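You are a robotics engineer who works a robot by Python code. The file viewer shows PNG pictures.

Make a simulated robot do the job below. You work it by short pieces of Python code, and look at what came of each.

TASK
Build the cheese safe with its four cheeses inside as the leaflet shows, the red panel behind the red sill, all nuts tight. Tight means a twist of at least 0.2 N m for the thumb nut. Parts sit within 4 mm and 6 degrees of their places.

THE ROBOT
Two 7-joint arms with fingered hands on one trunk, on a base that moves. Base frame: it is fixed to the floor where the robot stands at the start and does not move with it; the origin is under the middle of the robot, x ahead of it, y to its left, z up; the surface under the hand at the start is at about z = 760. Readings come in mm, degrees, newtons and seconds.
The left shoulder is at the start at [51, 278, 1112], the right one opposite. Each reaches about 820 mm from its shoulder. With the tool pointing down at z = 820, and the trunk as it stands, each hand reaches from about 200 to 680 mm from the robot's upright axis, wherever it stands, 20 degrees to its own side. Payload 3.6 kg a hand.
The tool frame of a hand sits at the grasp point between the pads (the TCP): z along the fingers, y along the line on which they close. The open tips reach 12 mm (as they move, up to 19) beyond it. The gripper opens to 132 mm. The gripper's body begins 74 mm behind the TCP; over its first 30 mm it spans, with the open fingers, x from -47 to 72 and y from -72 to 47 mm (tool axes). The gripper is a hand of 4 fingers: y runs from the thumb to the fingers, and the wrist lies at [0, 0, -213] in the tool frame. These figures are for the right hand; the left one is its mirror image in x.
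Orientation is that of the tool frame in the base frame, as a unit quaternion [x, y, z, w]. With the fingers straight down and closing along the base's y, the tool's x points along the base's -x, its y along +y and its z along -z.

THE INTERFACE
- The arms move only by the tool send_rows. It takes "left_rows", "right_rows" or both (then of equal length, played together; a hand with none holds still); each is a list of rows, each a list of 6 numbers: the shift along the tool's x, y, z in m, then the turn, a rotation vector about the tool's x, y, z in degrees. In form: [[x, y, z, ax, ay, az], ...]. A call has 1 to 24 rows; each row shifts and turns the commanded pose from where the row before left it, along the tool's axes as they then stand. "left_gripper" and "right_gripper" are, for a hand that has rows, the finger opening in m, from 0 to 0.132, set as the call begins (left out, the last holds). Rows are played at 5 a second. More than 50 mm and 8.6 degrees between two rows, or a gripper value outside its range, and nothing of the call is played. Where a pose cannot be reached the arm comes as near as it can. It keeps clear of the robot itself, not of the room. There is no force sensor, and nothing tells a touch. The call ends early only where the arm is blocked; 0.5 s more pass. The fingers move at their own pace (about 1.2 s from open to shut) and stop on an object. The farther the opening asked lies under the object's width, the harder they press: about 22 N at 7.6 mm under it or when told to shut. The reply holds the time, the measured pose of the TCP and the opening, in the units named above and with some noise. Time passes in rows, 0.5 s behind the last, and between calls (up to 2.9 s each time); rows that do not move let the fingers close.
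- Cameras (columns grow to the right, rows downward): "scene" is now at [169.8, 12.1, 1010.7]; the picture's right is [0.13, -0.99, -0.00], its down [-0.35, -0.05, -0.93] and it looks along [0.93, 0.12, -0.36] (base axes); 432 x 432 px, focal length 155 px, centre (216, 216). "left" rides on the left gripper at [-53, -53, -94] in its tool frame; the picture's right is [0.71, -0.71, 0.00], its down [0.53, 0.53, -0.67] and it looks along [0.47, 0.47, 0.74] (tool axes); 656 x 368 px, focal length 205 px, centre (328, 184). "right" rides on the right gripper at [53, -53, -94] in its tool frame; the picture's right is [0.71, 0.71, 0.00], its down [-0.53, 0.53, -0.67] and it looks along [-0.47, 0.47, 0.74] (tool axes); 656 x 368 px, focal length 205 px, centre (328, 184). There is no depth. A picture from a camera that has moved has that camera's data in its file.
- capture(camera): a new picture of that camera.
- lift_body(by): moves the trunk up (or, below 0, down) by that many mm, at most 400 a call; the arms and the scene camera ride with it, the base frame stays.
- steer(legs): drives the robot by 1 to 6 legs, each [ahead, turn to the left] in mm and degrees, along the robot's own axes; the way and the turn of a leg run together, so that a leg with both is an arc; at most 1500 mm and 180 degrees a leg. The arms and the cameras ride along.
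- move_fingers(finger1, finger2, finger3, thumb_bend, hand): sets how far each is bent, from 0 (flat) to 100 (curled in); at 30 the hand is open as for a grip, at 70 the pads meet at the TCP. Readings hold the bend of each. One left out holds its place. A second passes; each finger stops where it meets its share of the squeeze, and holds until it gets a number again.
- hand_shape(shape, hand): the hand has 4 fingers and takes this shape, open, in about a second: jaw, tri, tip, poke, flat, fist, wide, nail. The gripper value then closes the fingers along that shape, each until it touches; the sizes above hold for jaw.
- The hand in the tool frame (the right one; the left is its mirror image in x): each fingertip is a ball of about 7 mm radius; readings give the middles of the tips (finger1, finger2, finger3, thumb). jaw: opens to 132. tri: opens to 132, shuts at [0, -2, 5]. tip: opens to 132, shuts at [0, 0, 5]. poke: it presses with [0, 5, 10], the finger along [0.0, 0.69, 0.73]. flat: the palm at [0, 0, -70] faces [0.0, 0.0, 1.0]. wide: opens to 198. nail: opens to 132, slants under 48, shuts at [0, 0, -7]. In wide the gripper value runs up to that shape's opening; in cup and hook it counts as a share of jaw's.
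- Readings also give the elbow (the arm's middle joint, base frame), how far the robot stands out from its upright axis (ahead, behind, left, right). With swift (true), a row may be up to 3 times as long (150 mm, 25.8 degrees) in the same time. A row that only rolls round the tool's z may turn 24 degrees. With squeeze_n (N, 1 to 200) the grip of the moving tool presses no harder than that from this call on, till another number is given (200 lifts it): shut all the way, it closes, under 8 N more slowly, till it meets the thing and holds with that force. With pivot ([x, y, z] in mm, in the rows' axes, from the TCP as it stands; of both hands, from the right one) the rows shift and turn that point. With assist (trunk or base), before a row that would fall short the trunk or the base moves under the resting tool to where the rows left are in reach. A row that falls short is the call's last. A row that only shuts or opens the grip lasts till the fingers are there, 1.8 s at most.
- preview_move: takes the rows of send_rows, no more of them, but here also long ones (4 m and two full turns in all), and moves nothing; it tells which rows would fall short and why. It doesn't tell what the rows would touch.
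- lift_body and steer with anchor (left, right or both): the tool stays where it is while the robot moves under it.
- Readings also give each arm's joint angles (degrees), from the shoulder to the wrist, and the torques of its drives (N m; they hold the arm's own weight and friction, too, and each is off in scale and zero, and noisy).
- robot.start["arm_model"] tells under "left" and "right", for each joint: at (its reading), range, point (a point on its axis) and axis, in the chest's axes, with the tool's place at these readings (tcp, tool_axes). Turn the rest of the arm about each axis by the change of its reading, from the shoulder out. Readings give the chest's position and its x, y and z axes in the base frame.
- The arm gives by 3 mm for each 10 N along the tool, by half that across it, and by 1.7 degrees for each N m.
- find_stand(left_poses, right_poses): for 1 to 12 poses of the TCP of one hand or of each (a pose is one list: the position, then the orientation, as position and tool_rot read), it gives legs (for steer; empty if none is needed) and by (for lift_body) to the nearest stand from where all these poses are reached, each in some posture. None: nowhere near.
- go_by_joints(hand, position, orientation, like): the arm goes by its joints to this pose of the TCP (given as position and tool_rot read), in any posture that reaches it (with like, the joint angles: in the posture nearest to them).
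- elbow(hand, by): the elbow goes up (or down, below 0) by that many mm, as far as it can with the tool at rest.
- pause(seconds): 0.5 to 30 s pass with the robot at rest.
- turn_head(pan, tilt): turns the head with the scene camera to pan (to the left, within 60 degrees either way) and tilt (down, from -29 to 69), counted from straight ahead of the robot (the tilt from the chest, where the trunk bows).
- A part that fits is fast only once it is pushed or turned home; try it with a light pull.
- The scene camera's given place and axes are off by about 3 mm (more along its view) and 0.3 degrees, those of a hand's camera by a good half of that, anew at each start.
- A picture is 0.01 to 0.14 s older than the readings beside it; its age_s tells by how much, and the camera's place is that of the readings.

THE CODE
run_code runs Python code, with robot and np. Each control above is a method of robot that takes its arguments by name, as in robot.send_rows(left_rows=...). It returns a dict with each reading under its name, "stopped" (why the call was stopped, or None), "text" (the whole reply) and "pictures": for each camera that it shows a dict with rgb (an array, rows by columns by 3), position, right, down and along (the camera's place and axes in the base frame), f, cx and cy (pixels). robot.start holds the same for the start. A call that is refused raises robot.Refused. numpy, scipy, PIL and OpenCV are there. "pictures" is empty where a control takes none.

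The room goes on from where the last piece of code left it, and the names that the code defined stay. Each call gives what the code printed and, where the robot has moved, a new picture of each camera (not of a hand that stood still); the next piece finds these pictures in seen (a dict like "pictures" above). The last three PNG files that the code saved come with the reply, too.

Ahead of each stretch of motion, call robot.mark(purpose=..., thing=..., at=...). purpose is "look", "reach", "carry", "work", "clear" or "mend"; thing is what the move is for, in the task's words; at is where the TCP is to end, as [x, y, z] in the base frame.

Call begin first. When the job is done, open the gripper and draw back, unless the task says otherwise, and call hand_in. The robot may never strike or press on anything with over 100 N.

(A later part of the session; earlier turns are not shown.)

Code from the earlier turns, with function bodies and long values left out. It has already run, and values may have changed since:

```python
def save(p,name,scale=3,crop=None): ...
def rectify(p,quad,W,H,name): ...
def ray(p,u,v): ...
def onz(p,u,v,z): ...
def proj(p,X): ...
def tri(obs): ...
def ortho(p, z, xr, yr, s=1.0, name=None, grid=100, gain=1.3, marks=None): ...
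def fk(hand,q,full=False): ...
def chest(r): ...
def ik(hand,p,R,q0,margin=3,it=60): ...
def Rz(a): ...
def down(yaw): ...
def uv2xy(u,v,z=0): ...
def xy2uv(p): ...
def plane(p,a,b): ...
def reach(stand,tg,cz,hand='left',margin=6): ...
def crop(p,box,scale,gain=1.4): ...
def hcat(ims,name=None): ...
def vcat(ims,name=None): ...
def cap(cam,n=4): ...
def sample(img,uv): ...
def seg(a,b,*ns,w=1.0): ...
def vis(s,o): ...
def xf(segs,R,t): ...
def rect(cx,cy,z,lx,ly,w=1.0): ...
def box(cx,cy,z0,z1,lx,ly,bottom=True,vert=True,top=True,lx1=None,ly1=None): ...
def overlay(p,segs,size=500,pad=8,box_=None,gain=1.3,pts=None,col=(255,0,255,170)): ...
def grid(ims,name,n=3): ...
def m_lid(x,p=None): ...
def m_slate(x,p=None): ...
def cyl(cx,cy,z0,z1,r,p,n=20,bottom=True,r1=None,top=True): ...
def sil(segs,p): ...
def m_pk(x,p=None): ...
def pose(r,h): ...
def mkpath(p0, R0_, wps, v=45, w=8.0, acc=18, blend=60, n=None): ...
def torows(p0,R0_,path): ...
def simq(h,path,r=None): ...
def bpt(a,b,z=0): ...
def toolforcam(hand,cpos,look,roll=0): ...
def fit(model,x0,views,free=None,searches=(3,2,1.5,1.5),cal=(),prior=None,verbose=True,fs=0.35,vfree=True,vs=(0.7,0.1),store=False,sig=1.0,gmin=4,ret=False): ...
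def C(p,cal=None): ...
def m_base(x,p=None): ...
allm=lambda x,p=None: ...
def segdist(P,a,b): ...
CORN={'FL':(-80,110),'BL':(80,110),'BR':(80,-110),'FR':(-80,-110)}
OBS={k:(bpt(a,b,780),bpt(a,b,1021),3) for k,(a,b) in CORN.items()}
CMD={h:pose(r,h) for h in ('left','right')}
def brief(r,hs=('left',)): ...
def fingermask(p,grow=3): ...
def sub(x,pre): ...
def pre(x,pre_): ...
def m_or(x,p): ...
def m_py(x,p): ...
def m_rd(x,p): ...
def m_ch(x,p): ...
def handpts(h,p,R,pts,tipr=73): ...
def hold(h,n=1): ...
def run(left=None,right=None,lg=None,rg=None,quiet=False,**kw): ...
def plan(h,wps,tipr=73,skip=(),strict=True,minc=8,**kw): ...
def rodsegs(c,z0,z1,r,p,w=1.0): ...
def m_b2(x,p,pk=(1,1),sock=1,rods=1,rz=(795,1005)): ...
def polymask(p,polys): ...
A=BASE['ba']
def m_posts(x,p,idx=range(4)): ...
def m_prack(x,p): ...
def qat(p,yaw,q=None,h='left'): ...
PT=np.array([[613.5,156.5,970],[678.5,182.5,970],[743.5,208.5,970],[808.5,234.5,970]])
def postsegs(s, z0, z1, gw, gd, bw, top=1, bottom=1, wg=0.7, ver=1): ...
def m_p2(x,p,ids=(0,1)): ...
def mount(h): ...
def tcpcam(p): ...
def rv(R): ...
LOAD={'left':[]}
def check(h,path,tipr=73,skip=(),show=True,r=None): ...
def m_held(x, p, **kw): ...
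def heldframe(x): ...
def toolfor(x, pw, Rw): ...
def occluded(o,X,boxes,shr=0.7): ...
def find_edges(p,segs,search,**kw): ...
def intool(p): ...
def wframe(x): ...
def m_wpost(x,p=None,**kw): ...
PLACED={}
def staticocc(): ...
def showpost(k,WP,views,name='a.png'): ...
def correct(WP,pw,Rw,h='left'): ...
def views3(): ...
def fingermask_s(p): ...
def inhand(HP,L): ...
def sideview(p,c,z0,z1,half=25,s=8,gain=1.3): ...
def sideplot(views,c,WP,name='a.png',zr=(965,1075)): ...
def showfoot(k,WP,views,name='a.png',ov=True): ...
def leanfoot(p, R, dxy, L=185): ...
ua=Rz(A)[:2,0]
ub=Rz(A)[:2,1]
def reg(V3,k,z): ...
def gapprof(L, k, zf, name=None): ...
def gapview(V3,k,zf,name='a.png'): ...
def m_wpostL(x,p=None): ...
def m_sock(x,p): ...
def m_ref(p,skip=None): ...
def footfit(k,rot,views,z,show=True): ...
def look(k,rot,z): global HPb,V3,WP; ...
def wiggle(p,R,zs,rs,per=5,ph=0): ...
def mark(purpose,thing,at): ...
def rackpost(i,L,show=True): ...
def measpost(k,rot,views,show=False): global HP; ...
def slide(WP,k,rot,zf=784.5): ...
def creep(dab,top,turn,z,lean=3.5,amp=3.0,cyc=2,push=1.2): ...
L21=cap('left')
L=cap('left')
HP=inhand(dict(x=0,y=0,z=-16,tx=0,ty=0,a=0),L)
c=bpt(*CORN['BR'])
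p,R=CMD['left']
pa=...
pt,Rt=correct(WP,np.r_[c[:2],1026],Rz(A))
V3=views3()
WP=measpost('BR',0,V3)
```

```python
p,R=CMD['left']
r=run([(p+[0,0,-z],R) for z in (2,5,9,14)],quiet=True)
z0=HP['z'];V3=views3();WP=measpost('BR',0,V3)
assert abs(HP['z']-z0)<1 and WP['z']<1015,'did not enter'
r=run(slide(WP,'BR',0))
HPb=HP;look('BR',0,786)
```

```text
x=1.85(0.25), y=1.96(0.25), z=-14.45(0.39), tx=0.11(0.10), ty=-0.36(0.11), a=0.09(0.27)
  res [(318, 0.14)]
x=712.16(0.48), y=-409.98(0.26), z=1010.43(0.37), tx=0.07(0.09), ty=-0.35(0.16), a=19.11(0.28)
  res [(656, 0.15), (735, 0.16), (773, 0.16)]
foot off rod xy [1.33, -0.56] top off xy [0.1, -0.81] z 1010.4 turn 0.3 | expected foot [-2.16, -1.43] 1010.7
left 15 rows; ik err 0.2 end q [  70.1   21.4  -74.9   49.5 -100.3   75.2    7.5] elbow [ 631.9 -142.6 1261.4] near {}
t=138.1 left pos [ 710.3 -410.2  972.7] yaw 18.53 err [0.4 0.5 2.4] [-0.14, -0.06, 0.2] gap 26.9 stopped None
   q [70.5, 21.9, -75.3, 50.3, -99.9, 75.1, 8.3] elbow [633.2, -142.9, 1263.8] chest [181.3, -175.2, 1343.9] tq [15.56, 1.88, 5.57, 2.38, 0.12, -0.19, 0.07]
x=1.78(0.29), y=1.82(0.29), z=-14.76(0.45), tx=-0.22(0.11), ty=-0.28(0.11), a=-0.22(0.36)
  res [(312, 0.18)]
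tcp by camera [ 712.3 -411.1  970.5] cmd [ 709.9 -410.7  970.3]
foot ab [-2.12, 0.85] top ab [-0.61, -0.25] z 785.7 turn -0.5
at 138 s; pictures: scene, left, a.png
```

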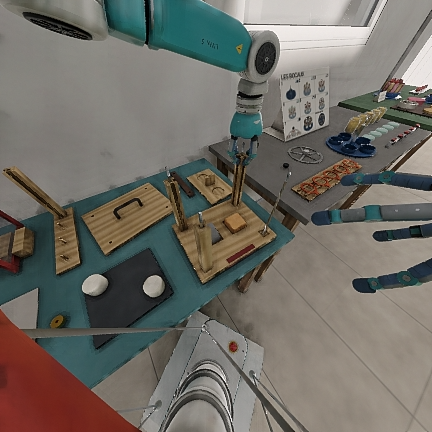

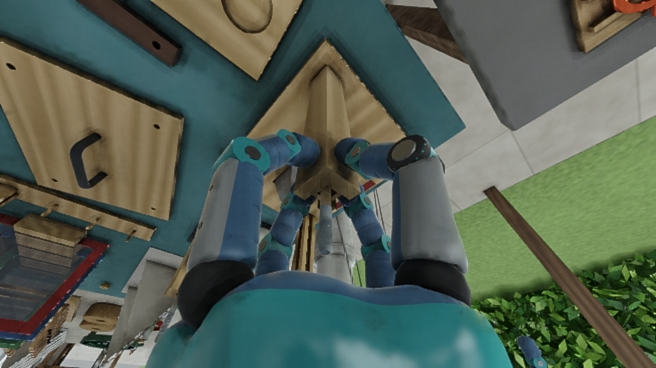

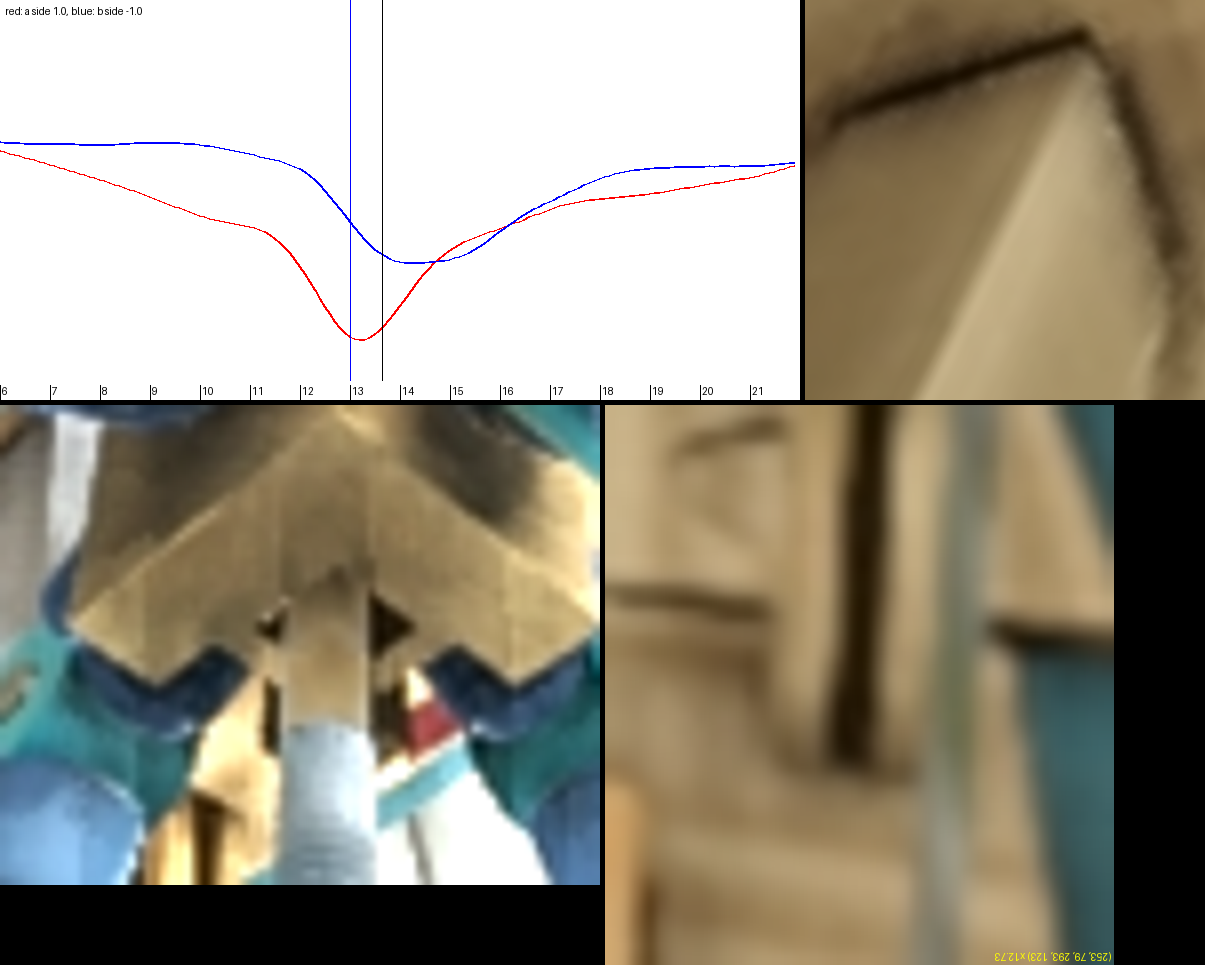

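```python
mark('work','third post',[*c[:2],966])
pa,ctr=creep((1,0.35),(-0.7,-0.25),-0.3,969.6,cyc=3,push=1.4)
r=run(pa);look('BR',0,785)
```

```text
t=141.0 left pos [ 713.3 -410.6  969.4] yaw 19.00 err [ 1.7 -1.2 -0.2] [0.24, 0.04, 0.37] gap 26.9 stopped None
   q [70.8, 21.2, -76.1, 49.3, -100.1, 75.4, 8.5] elbow [632.5, -145.6, 1264.8] chest [181.2, -175.6, 1343.9] tq [16.34, 4.06, 5.48, 1.3, -0.41, 0.12, 0.02]
x=1.44(0.27), y=1.91(0.30), z=-14.75(0.45), tx=0.20(0.11), ty=0.88(0.11), a=0.02(0.31)
  res [(307, 0.2)]
tcp by camera [ 713.2 -409.5  968.7] cmd [ 711.6 -409.4  969.6]
foot ab [0.56, 1.32] top ab [1.01, 0.54] z 783.8 turn 0.16
at 141 s; pictures: scene, a.png
```

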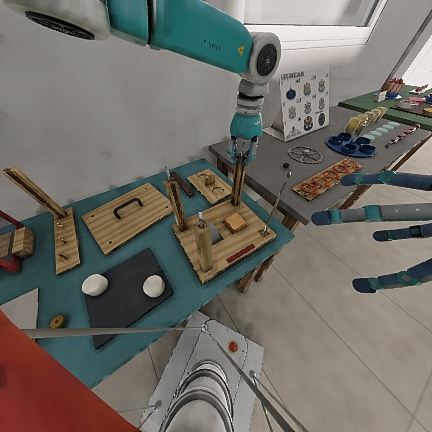

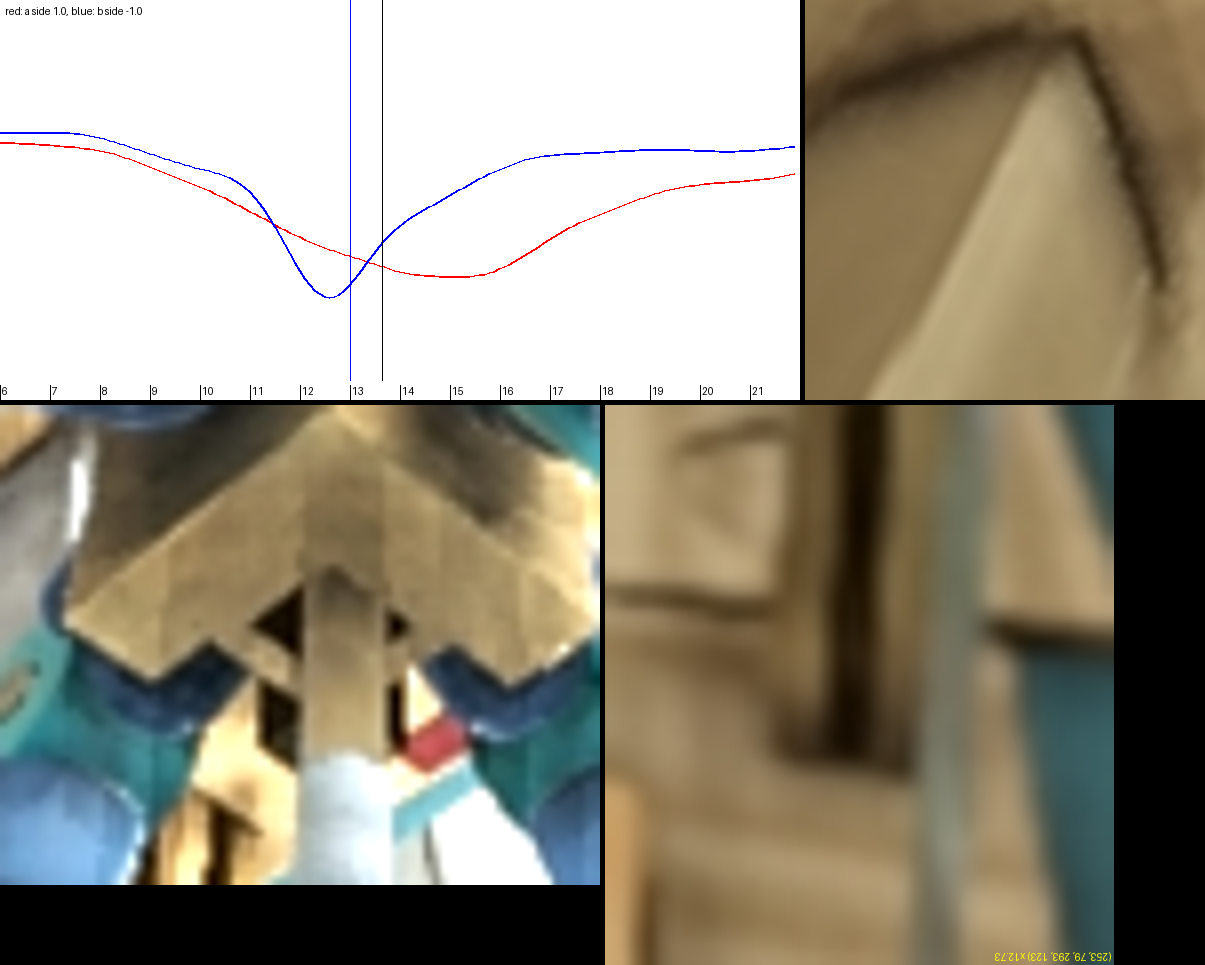

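```python
p,R=CMD['left']
r=run([(np.r_[p[:2]-0.3*ua,967],R),(np.r_[p[:2]-0.7*ua-0.3*ub,964.5],R),(np.r_[p[:2]-1.0*ua-0.4*ub,963],R)]);look('BR',0,782)
```

```text
t=142.1 left pos [ 711.5 -410.9  966.9] yaw 18.87 err [ 0.8 -0.8  3.9] [0.14, -0.09, 0.23] gap 27.0 stopped None
   q [70.7, 20.6, -76.2, 48.3, -100.3, 75.0, 8.2] elbow [631.1, -144.0, 1260.8] chest [180.5, -175.1, 1345.1] tq [13.38, 3.35, 4.42, 1.48, -0.26, -0.02, 0.06]
x=1.44(0.29), y=1.83(0.30), z=-15.03(0.46), tx=-0.19(0.12), ty=0.80(0.14), a=0.05(0.32)
  res [(308, 0.21)]
tcp by camera [ 712.9 -411.   965.6] cmd [ 710.7 -410.1  963. ]
foot ab [-0.34, 1.54] top ab [-0.17, -0.47] z 780.4 turn -0.05
at 142 s; pictures: scene, left, a.png
```

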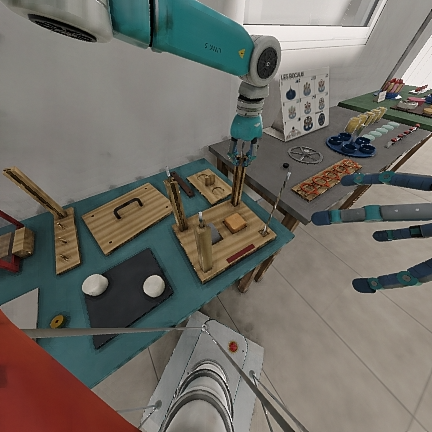

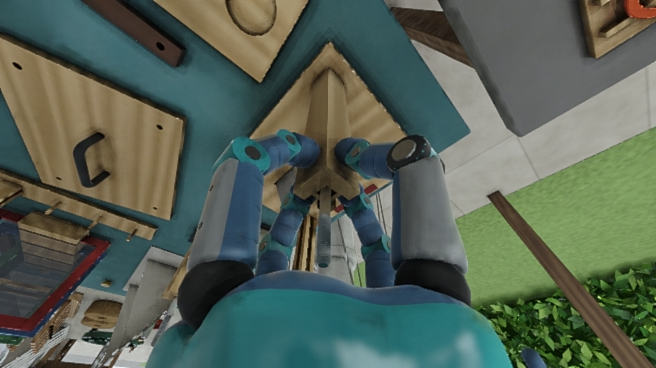

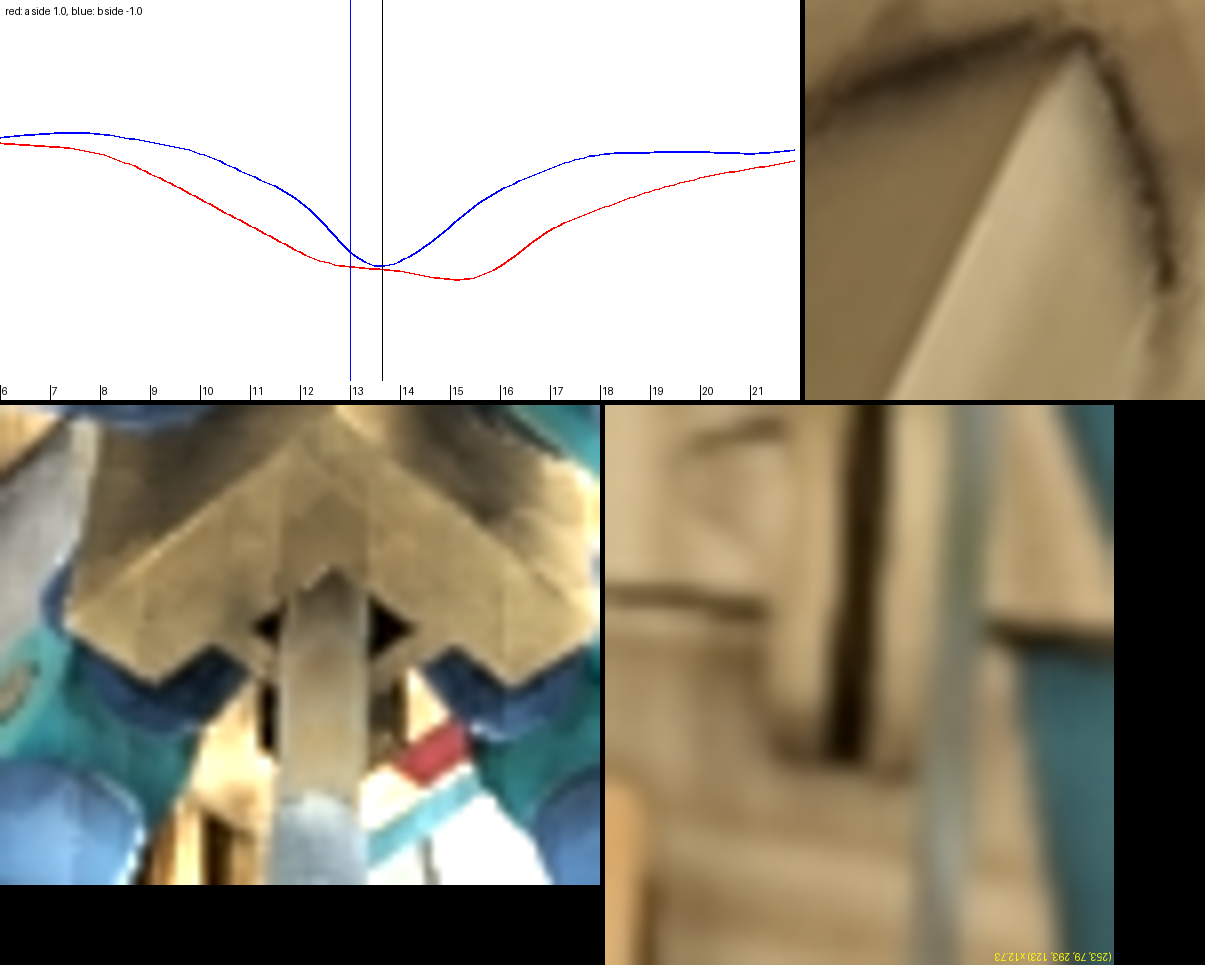

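```python
PLACED['BR']=WP;LOAD['left']=[]
OBS['postBR']=(bpt(*CORN['BR'],790),bpt(*CORN['BR'],965),18)
p,R=CMD['left']
OBS['post3']=(np.r_[PT[3][:2],760],np.r_[PT[3][:2],955],18)
pa=plan('left',[([p[0],p[1],1065],down(19),None,30),([PT[3][0],PT[3][1],1040],down(22),None,25),([PT[3][0]-0.5,PT[3][1],1005],None,20)],tipr=32,skip=('BR','postBR'))
mark('clear','third post',[p[0],p[1],1055]);r=run([(p+[0,0,1.5],R)],lg=50,quiet=True)
mark('reach','fourth post',[*PT[3][:2],956]);r=run(pa)
L23=cap('left');h1=rackpost(3,L23)
```

```text
left 21 rows; ik err 0.1 end q [ 31.1 104.  -80.2  81.  -60.   46.5 -56.3] elbow [ 588.   253.5 1405.7] near {'post3': (29, 'tip', 20)}
t=148.4 left pos [ 806.1  234.1 1007.3] yaw 21.90 err [-1.3  0.3  2.3] [-0.18, -0.27, -0.1] gap 49.8 stopped None
   q [27.1, 105.1, -76.0, 82.0, -59.7, 46.4, -56.5] elbow [585.0, 259.4, 1407.8] chest [180.6, -175.2, 1344.6] tq [3.83, 12.6, 5.05, -1.55, -0.12, 0.03, -0.02]
x=-0.11(0.35), y=-1.17(0.36), z=36.81(0.84), tx=-0.58(0.15), ty=0.45(0.18), a=0.53(0.43)
  res [(248, 0.19)]
post top by command pose [807.9 232.8 968.2] lean [0.37, 0.64, 0.53] | tcp by camera [1.1 2.1 1.9]
at 148 s; pictures: scene, left, a.png
```

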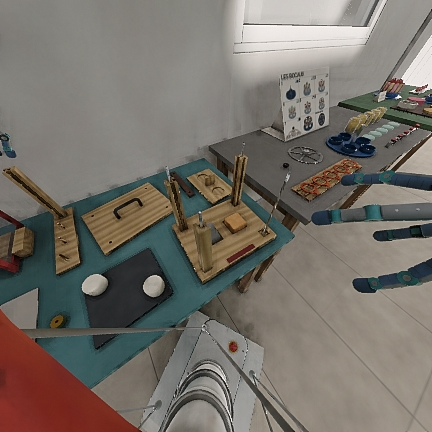

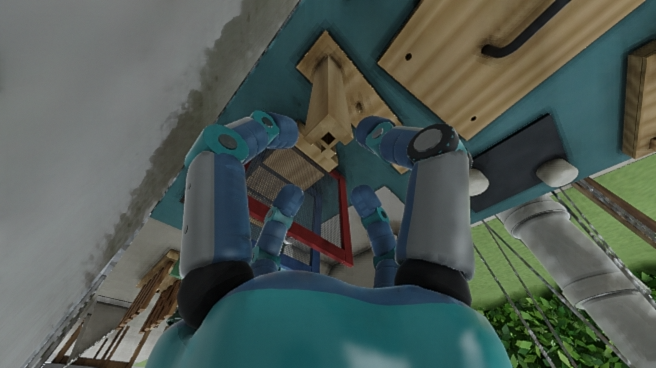

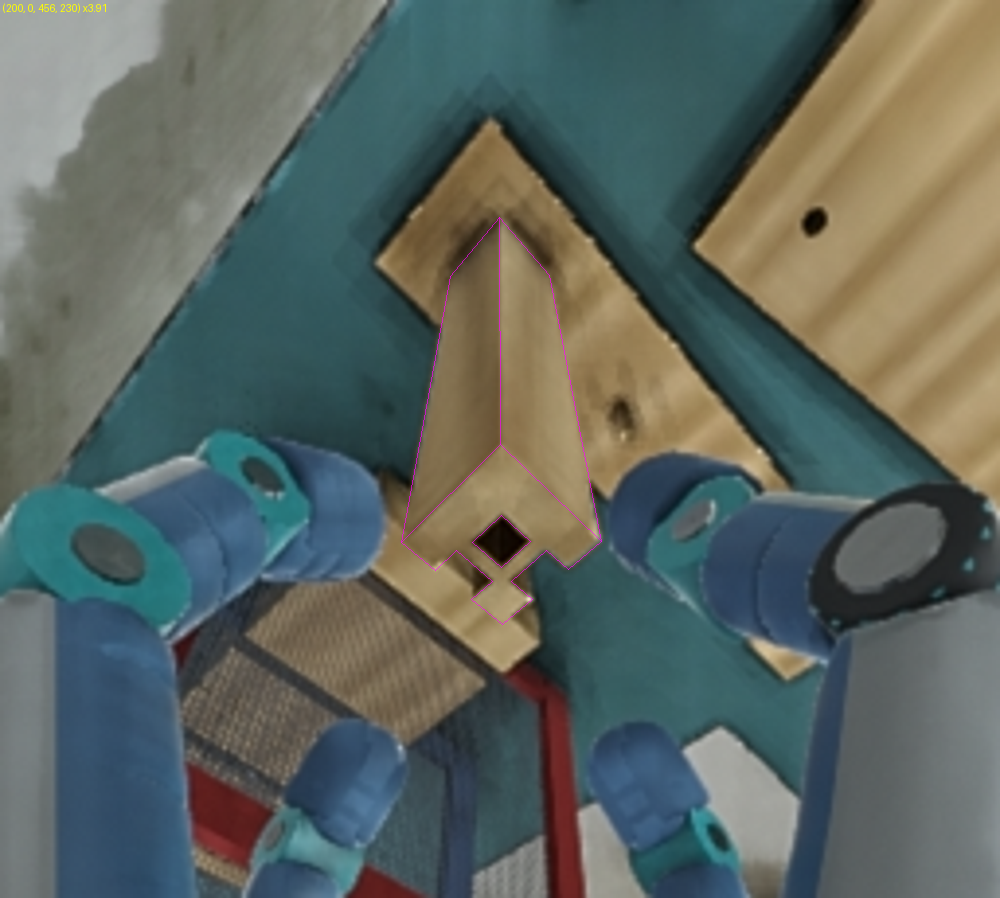

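```python
p,R=CMD['left']
pa=plan('left',[([p[0]+0.5,p[1]-1.0,953.5],down(22.2))],tipr=32,v=25,acc=10,skip=('post3',),minc=-8)
r=run(pa,quiet=True)
r=run(hold('left'),lg=18)
L=cap('left');L['mask']=fingermask(L);HP=inhand(dict(x=0,y=0,z=-16,tx=0,ty=0,a=0),L);L24=L
del OBS['post3'];LOAD['left']=[(0,0,z,16) for z in (0,30,60,90,120,150,170)]
c=bpt(*CORN['FR']);p,R=CMD['left']
pt,Rt=toolfor(HP,np.r_[c[:2]-[1.0,0],1021.5+200+11],Rz(A-90))
pa=plan('left',[([p[0],p[1],1010],None,18,20),([740,-40,1245],down(-15),None,100),(pt+[25,80,20],Rt,None,40),(pt,None,25)],tipr=20,w=8.5,acc=18,minc=0,v=48,strict=False)
```

```text
left 5 rows; ik err 0.2 end q [ 25.5  96.8 -77.4  75.4 -61.2  43.1 -56.5] elbow [ 599.9  248.4 1367. ] near {}
t=151.2 left pos [806.8 234.6 954.1] yaw 22.48 err [-1.1  1.8  0.6] [-0.2, -0.16, 0.29] gap 22.6 stopped None
   q [28.6, 97.6, -82.0, 76.3, -59.1, 41.5, -57.4] elbow [601.7, 252.5, 1371.7] chest [180.4, -173.9, 1345.6] tq [4.18, 13.4, 4.66, -1.11, -0.21, 0.08, 0.01]
x=1.43(0.42), y=2.37(0.48), z=-13.99(0.63), tx=-0.12(0.16), ty=0.36(0.17), a=0.33(0.37)
  res [(244, 0.22)]
left 24 rows; ik err 0.2 end q [ 91.5  20.6 -63.8  73.2 -90.5  99.1 -53. ] elbow [ 619.4 -183.  1384.3] near {'FR': (9, 'load', 23)}
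at 151 s; pictures: scene, left
```

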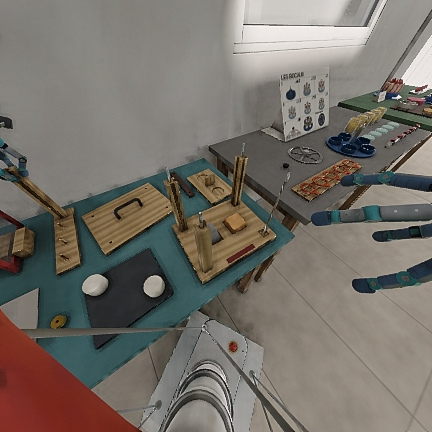

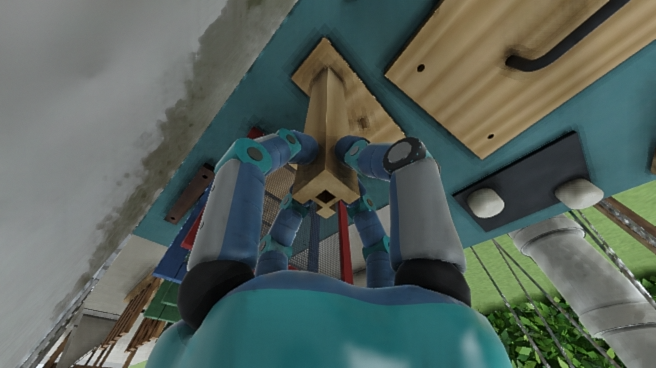

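```python
mark('carry','fourth post',[*c[:2],965]);r=run(pa)
V3=views3();WP=measpost('FR',-90,V3);sideplot(V3[1:],c,WP)
```

```text
t=157.2 left pos [ 557.9 -464.4 1216.4] yaw -71.36 err [ 1.3 -1.2 -2.1] [-0.19, -0.01, 0.16] gap 22.2 stopped None
   q [92.1, 21.3, -65.7, 74.0, -89.1, 97.3, -52.5] elbow [619.5, -182.1, 1389.3] chest [181.5, -175.7, 1350.3] tq [15.11, 4.77, 7.05, 0.85, -0.18, 0.03, 0.02]
x=1.13(0.26), y=2.98(0.29), z=-17.67(0.38), tx=1.20(0.13), ty=0.36(0.10), a=0.65(0.29)
  res [(324, 0.18)]
x=555.71(0.34), y=-465.48(0.30), z=1034.37(0.32), tx=-0.70(0.11), ty=1.31(0.10), a=-70.26(0.29)
  res [(574, 0.18), (799, 0.16), (633, 0.17)]
foot off rod xy [-3.66, -4.47] top off xy [0.93, -2.02] z 1034.4 turn 0.93 | expected foot [-4.69, -1.54] 1036.2
at 157 s; pictures: scene, left, a.png
```

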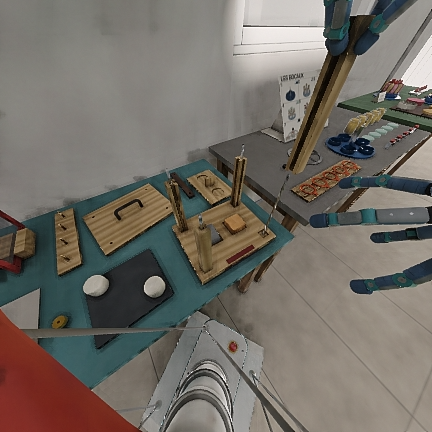

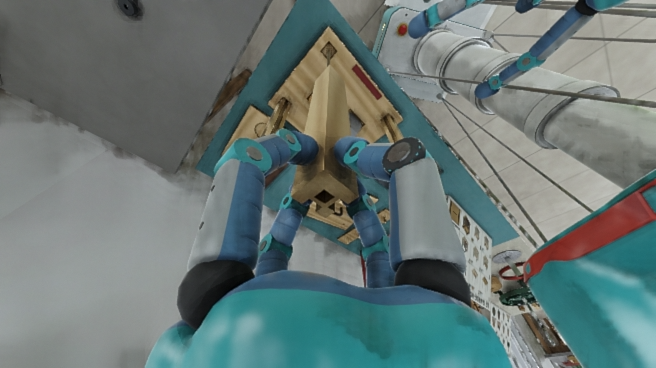

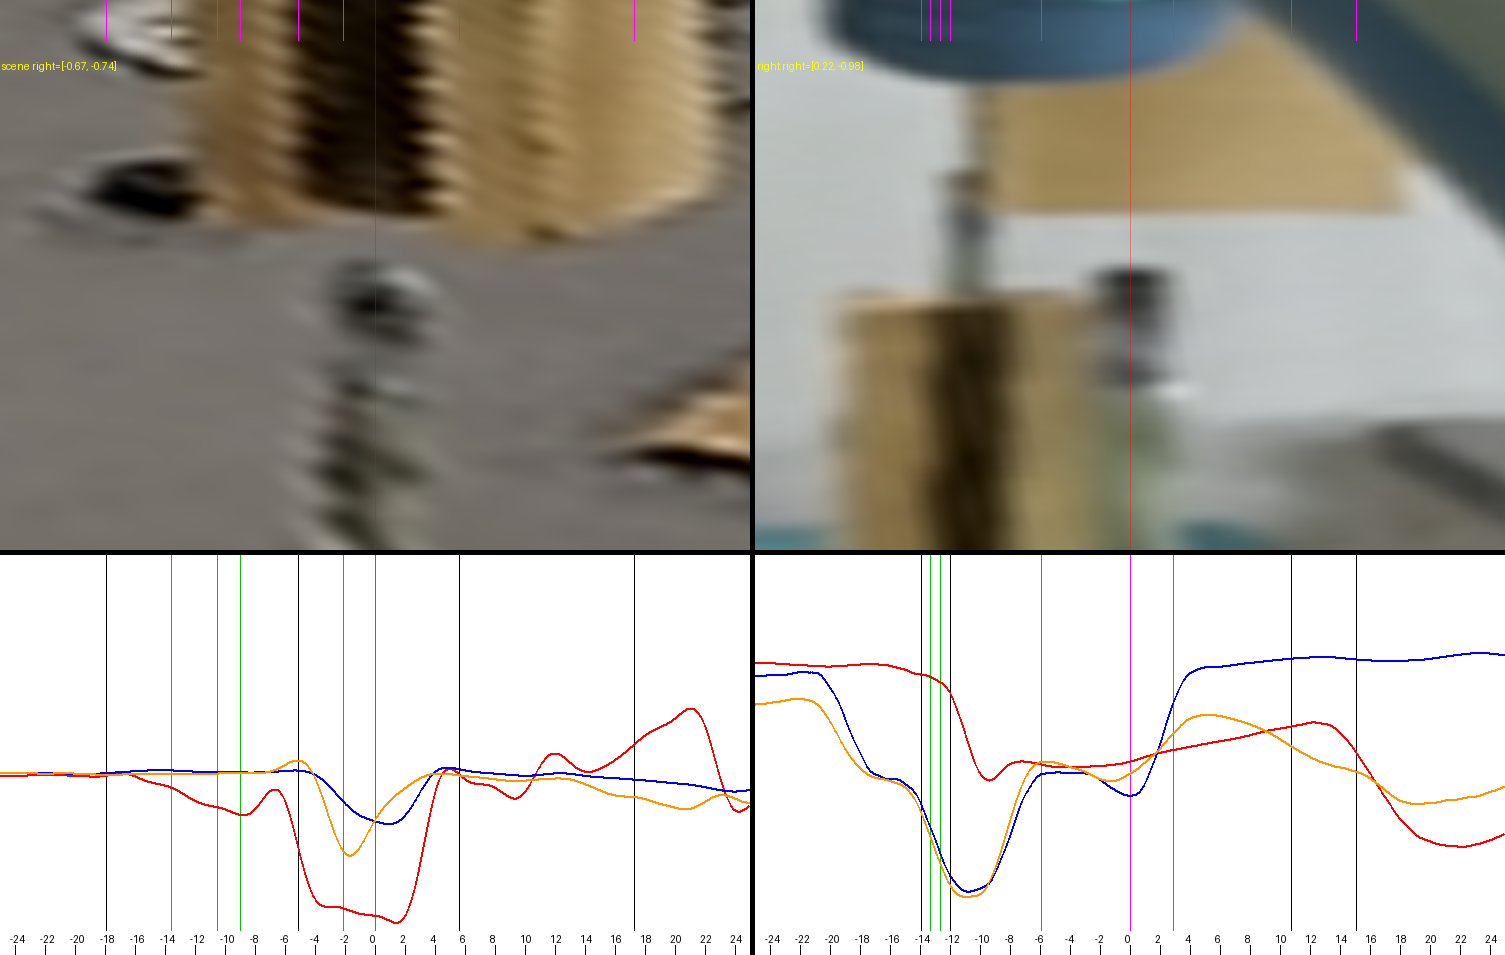

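```python
WP['y']+=0.3
pt,Rt=correct(WP,np.r_[c[:2],1026],Rz(A-90))
r=run(plan('left',[(pt,Rt)],tipr=20,v=10,acc=5,w=2,skip=('FR',)))
V3=views3();WP=measpost('FR',-90,V3);sideplot(V3[1:],c,WP)
```

```text
left 3 rows; ik err 0.0 end q [ 91.7  21.  -66.9  74.9 -90.1  97.3 -52.6] elbow [ 621.5 -183.6 1389.5] near {}
t=158.3 left pos [ 557.3 -461.7 1209.1] yaw -72.02 err [ 1.3 -0.5 -1. ] [-0.06, 0.29, 0.43] gap 22.3 stopped None
   q [91.9, 21.1, -66.6, 74.8, -89.8, 97.5, -52.3] elbow [620.5, -182.4, 1390.7] chest [181.6, -175.6, 1350.3] tq [14.92, 4.78, 7.01, 0.54, -0.16, 0.03, 0.01]
x=1.04(0.25), y=2.96(0.28), z=-17.77(0.38), tx=1.16(0.13), ty=0.40(0.10), a=0.63(0.29)
  res [(329, 0.16)]
x=558.48(0.33), y=-460.00(0.27), z=1027.75(0.31), tx=0.26(0.10), ty=0.16(0.10), a=-71.15(0.27)
  res [(642, 0.17), (761, 0.16), (645, 0.16)]
foot off rod xy [-0.89, 1.01] top off xy [-0.33, 0.1] z 1027.8 turn 0.04 | expected foot [-0.92, 2.74] 1028.0
at 158 s; pictures: scene, left, a.png
```

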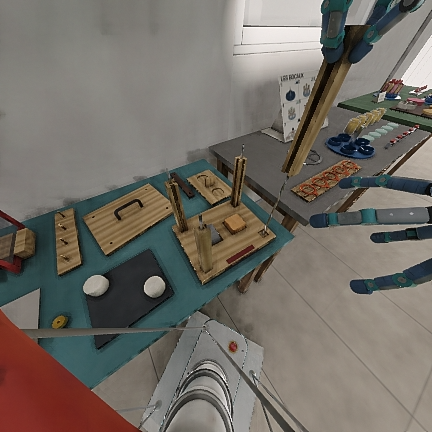

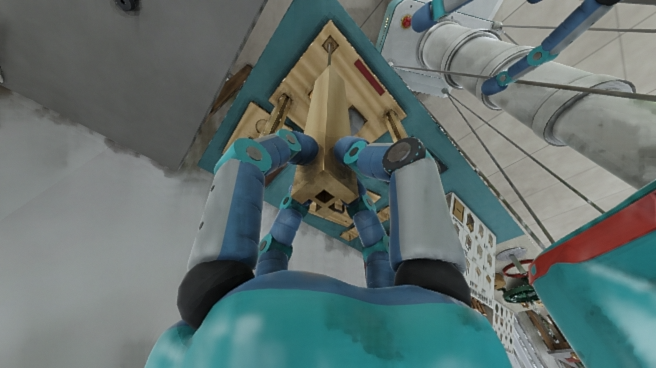

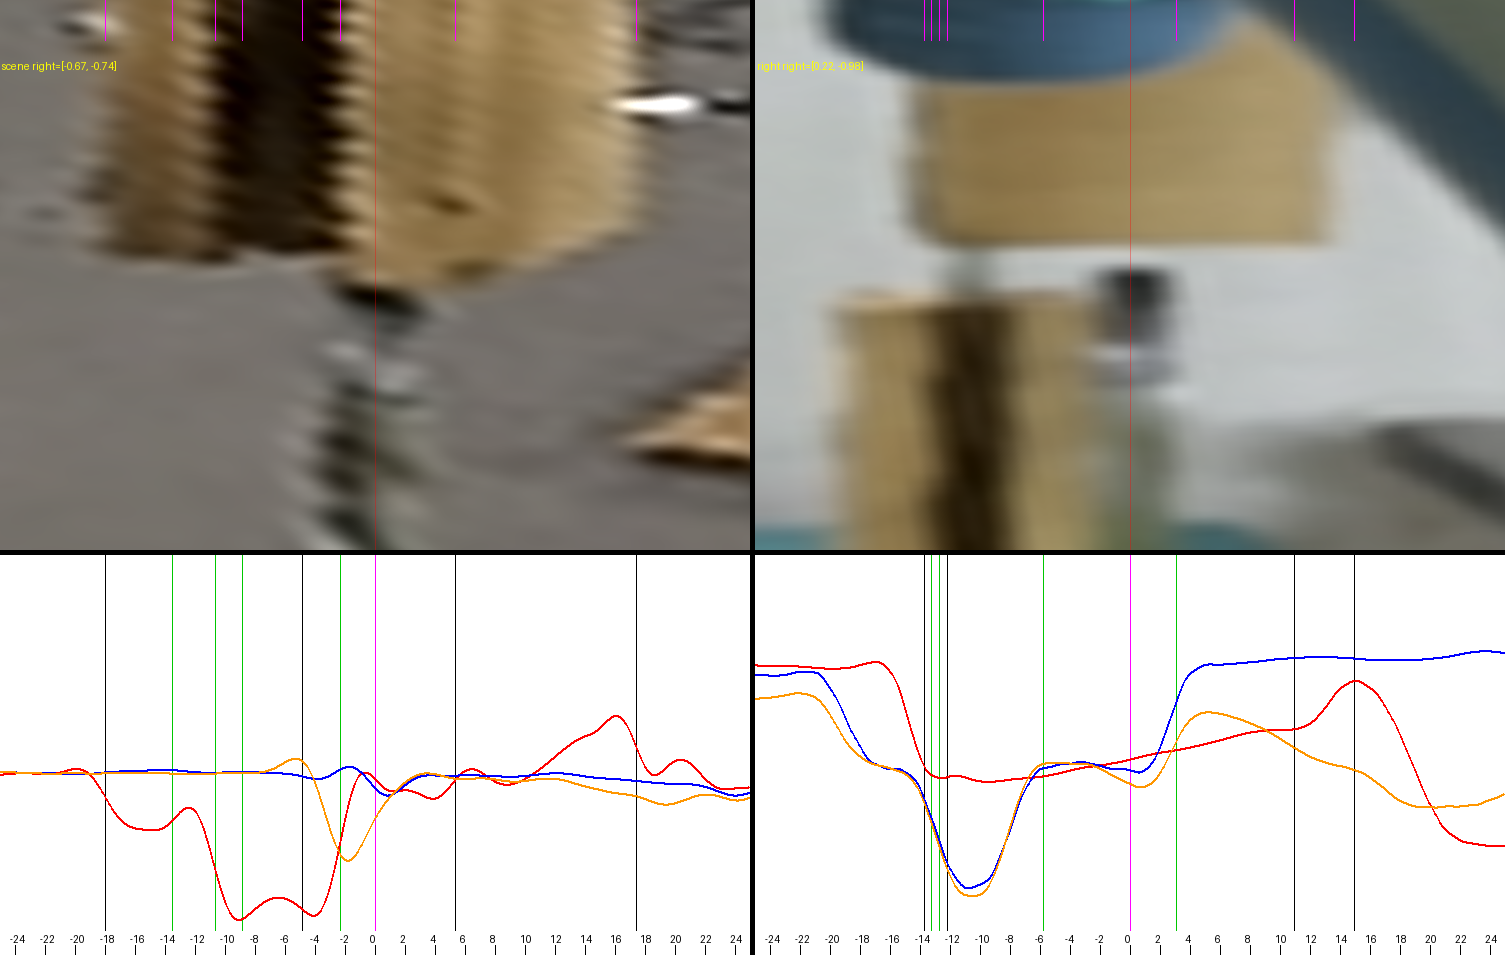

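```python
p,R=CMD['left'];q_=p+[0.7,-0.8,0]
r=run([(q_+[0,0,-z],R) for z in (1,3,6,10,15)],quiet=True)
z0=HP['z'];V3=views3();WP=measpost('FR',-90,V3)
assert abs(HP['z']-z0)<1 and WP['z']<1016,'did not enter'
OBS['righttip']=(np.array([457,-478,1071.]),np.array([380,-500,1100.]),9)
r=run(slide(WP,'FR',-90))
HPb=HP;look('FR',-90,786)
```

```text
x=1.04(0.25), y=2.95(0.27), z=-17.77(0.37), tx=1.16(0.12), ty=0.40(0.10), a=0.68(0.30)
  res [(330, 0.17)]
x=559.24(0.32), y=-460.24(0.25), z=1012.10(0.30), tx=0.31(0.11), ty=0.11(0.10), a=-71.25(0.28)
  res [(644, 0.18), (746, 0.16), (672, 0.17)]
foot off rod xy [-0.13, 0.77] top off xy [0.25, -0.31] z 1012.1 turn -0.06 | expected foot [-0.26, 1.92] 1013.0
left 15 rows; ik err 0.2 end q [  71.9   10.8  -80.8   62.6 -105.8   75.9  -57.5] elbow [ 593.3 -186.5 1259.5] near {'righttip': (20, 'finger', 8)}
t=163.3 left pos [ 556.6 -464.7  970.1] yaw -71.86 err [ 0.1 -2.9  2.6] [0.16, -0.1, 0.53] gap 22.5 stopped None
   q [72.9, 10.6, -81.5, 62.3, -104.7, 75.8, -56.9] elbow [593.8, -188.4, 1261.6] chest [181.5, -175.4, 1350.3] tq [13.7, 1.46, 5.98, 2.05, -0.04, -0.18, 0.03]
x=1.17(0.29), y=3.53(0.33), z=-17.57(0.44), tx=1.44(0.12), ty=0.78(0.11), a=1.15(0.36)
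  res [(329, 0.23)]
tcp by camera [ 557.  -462.6  966.8] cmd [ 556.5 -461.8  967.5]
foot ab [-1.66, 0.51] top ab [-0.42, -0.13] z 784.9 turn 1.17
at 163 s; pictures: scene, left, a.png
```

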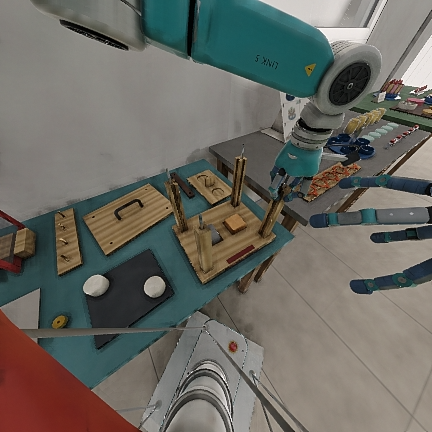

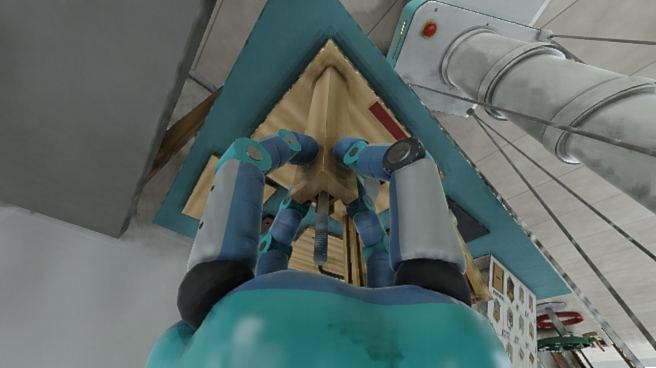

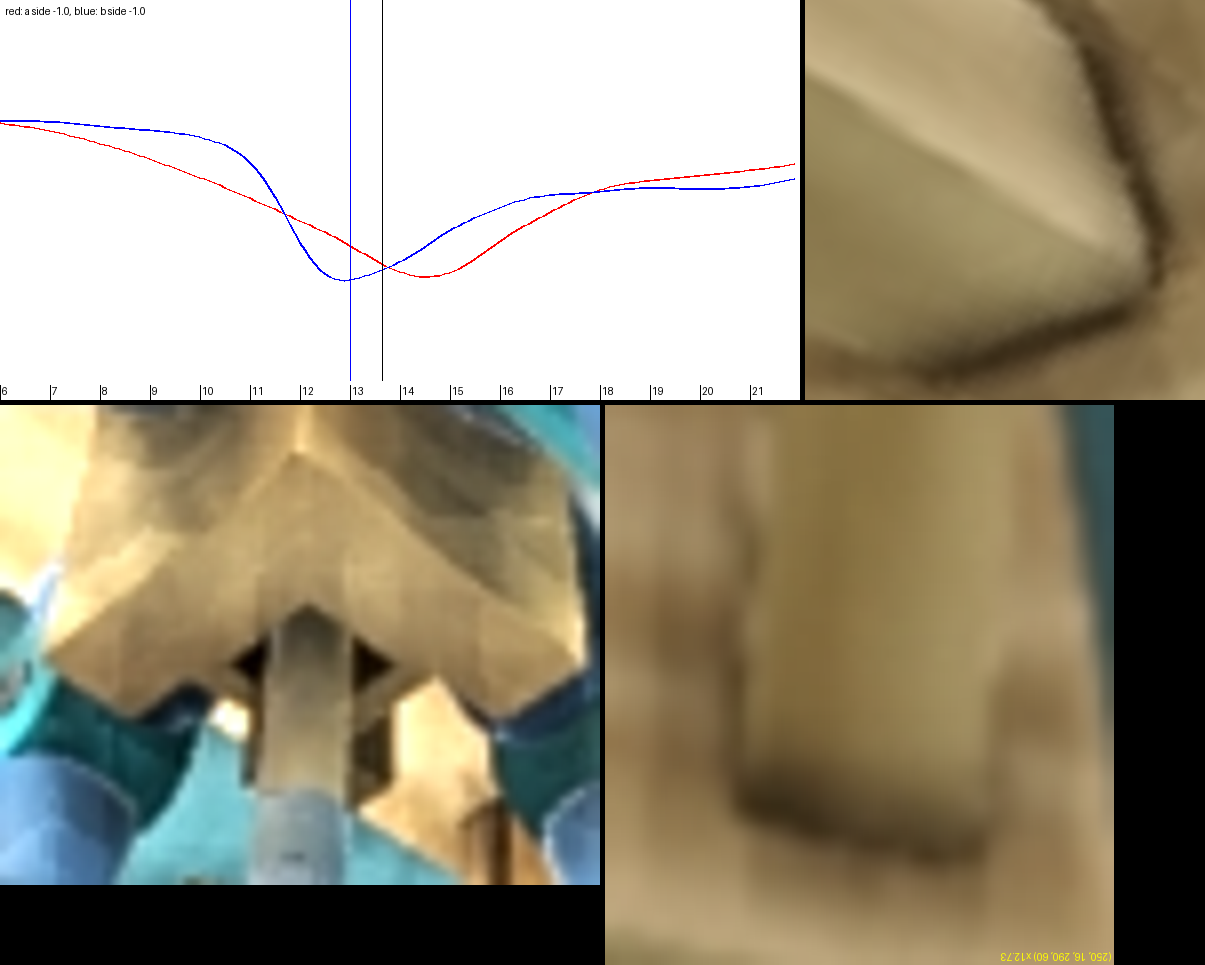

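```python
mark('work','fourth post',[*c[:2],964])
pa,ctr=creep((1,-0.2),(-0.6,-0.2),0.9,967.0,cyc=2,push=1.4)
r=run(pa);look('FR',-90,785)
```

```text
t=165.4 left pos [ 558.9 -462.6  967.8] yaw -73.16 err [ 0.5 -1.4  0.8] [-0.01, 0.15, 0.12] gap 22.5 stopped None
   q [73.2, 11.0, -82.2, 63.2, -105.2, 75.5, -57.3] elbow [592.5, -187.2, 1265.9] chest [181.5, -175.7, 1350.3] tq [14.56, 2.07, 6.4, 1.62, -0.29, 0.09, 0.02]
x=1.02(0.29), y=3.59(0.33), z=-17.63(0.43), tx=2.28(0.12), ty=0.98(0.11), a=0.96(0.32)
  res [(331, 0.21)]
tcp by camera [ 558.3 -462.1  966.6] cmd [ 558.4 -461.2  967. ]
foot ab [0.38, -0.12] top ab [1.05, 0.09] z 785.0 turn -0.81
at 165 s; pictures: scene, a.png
```

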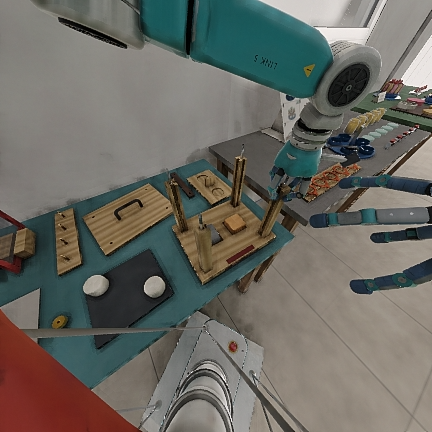

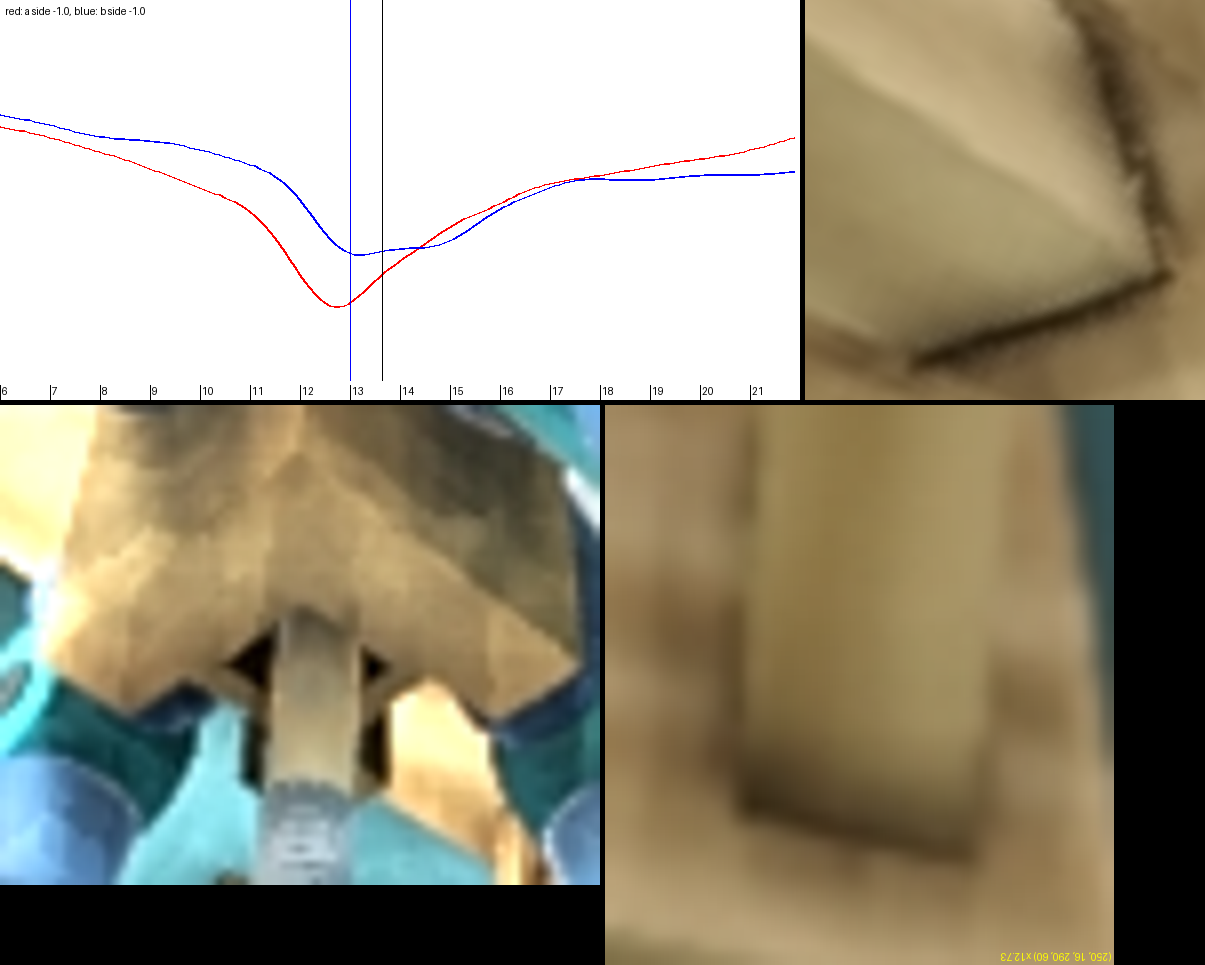

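```python
p,R=CMD['left'];R=Rz(0.5)@R
r=run([(np.r_[p[:2]-0.3*ua,964.5],R),(np.r_[p[:2]-0.7*ua,962],R),(np.r_[p[:2]-1.0*ua,960.5],R)]);look('FR',-90,782)
```

```text
t=166.5 left pos [ 557.8 -461.6  963.3] yaw -72.74 err [ 0.4 -0.   2.8] [-0.11, 0.21, 0.04] gap 23.2 stopped None
   q [72.8, 10.4, -82.4, 62.1, -105.3, 75.0, -57.3] elbow [593.3, -191.9, 1265.2] chest [181.3, -175.5, 1350.3] tq [13.25, 2.67, 5.5, 1.65, -0.23, 0.05, 0.01]
x=1.18(0.32), y=3.98(0.38), z=-17.58(0.49), tx=2.77(0.15), ty=0.57(0.14), a=1.54(0.35)
  res [(321, 0.3)]
tcp by camera [ 557.8 -462.5  962.2] cmd [ 557.4 -461.6  960.5]
foot ab [-0.02, 0.34] top ab [0.57, -0.26] z 780.6 turn 0.08
at 167 s; pictures: scene, left, a.png
```

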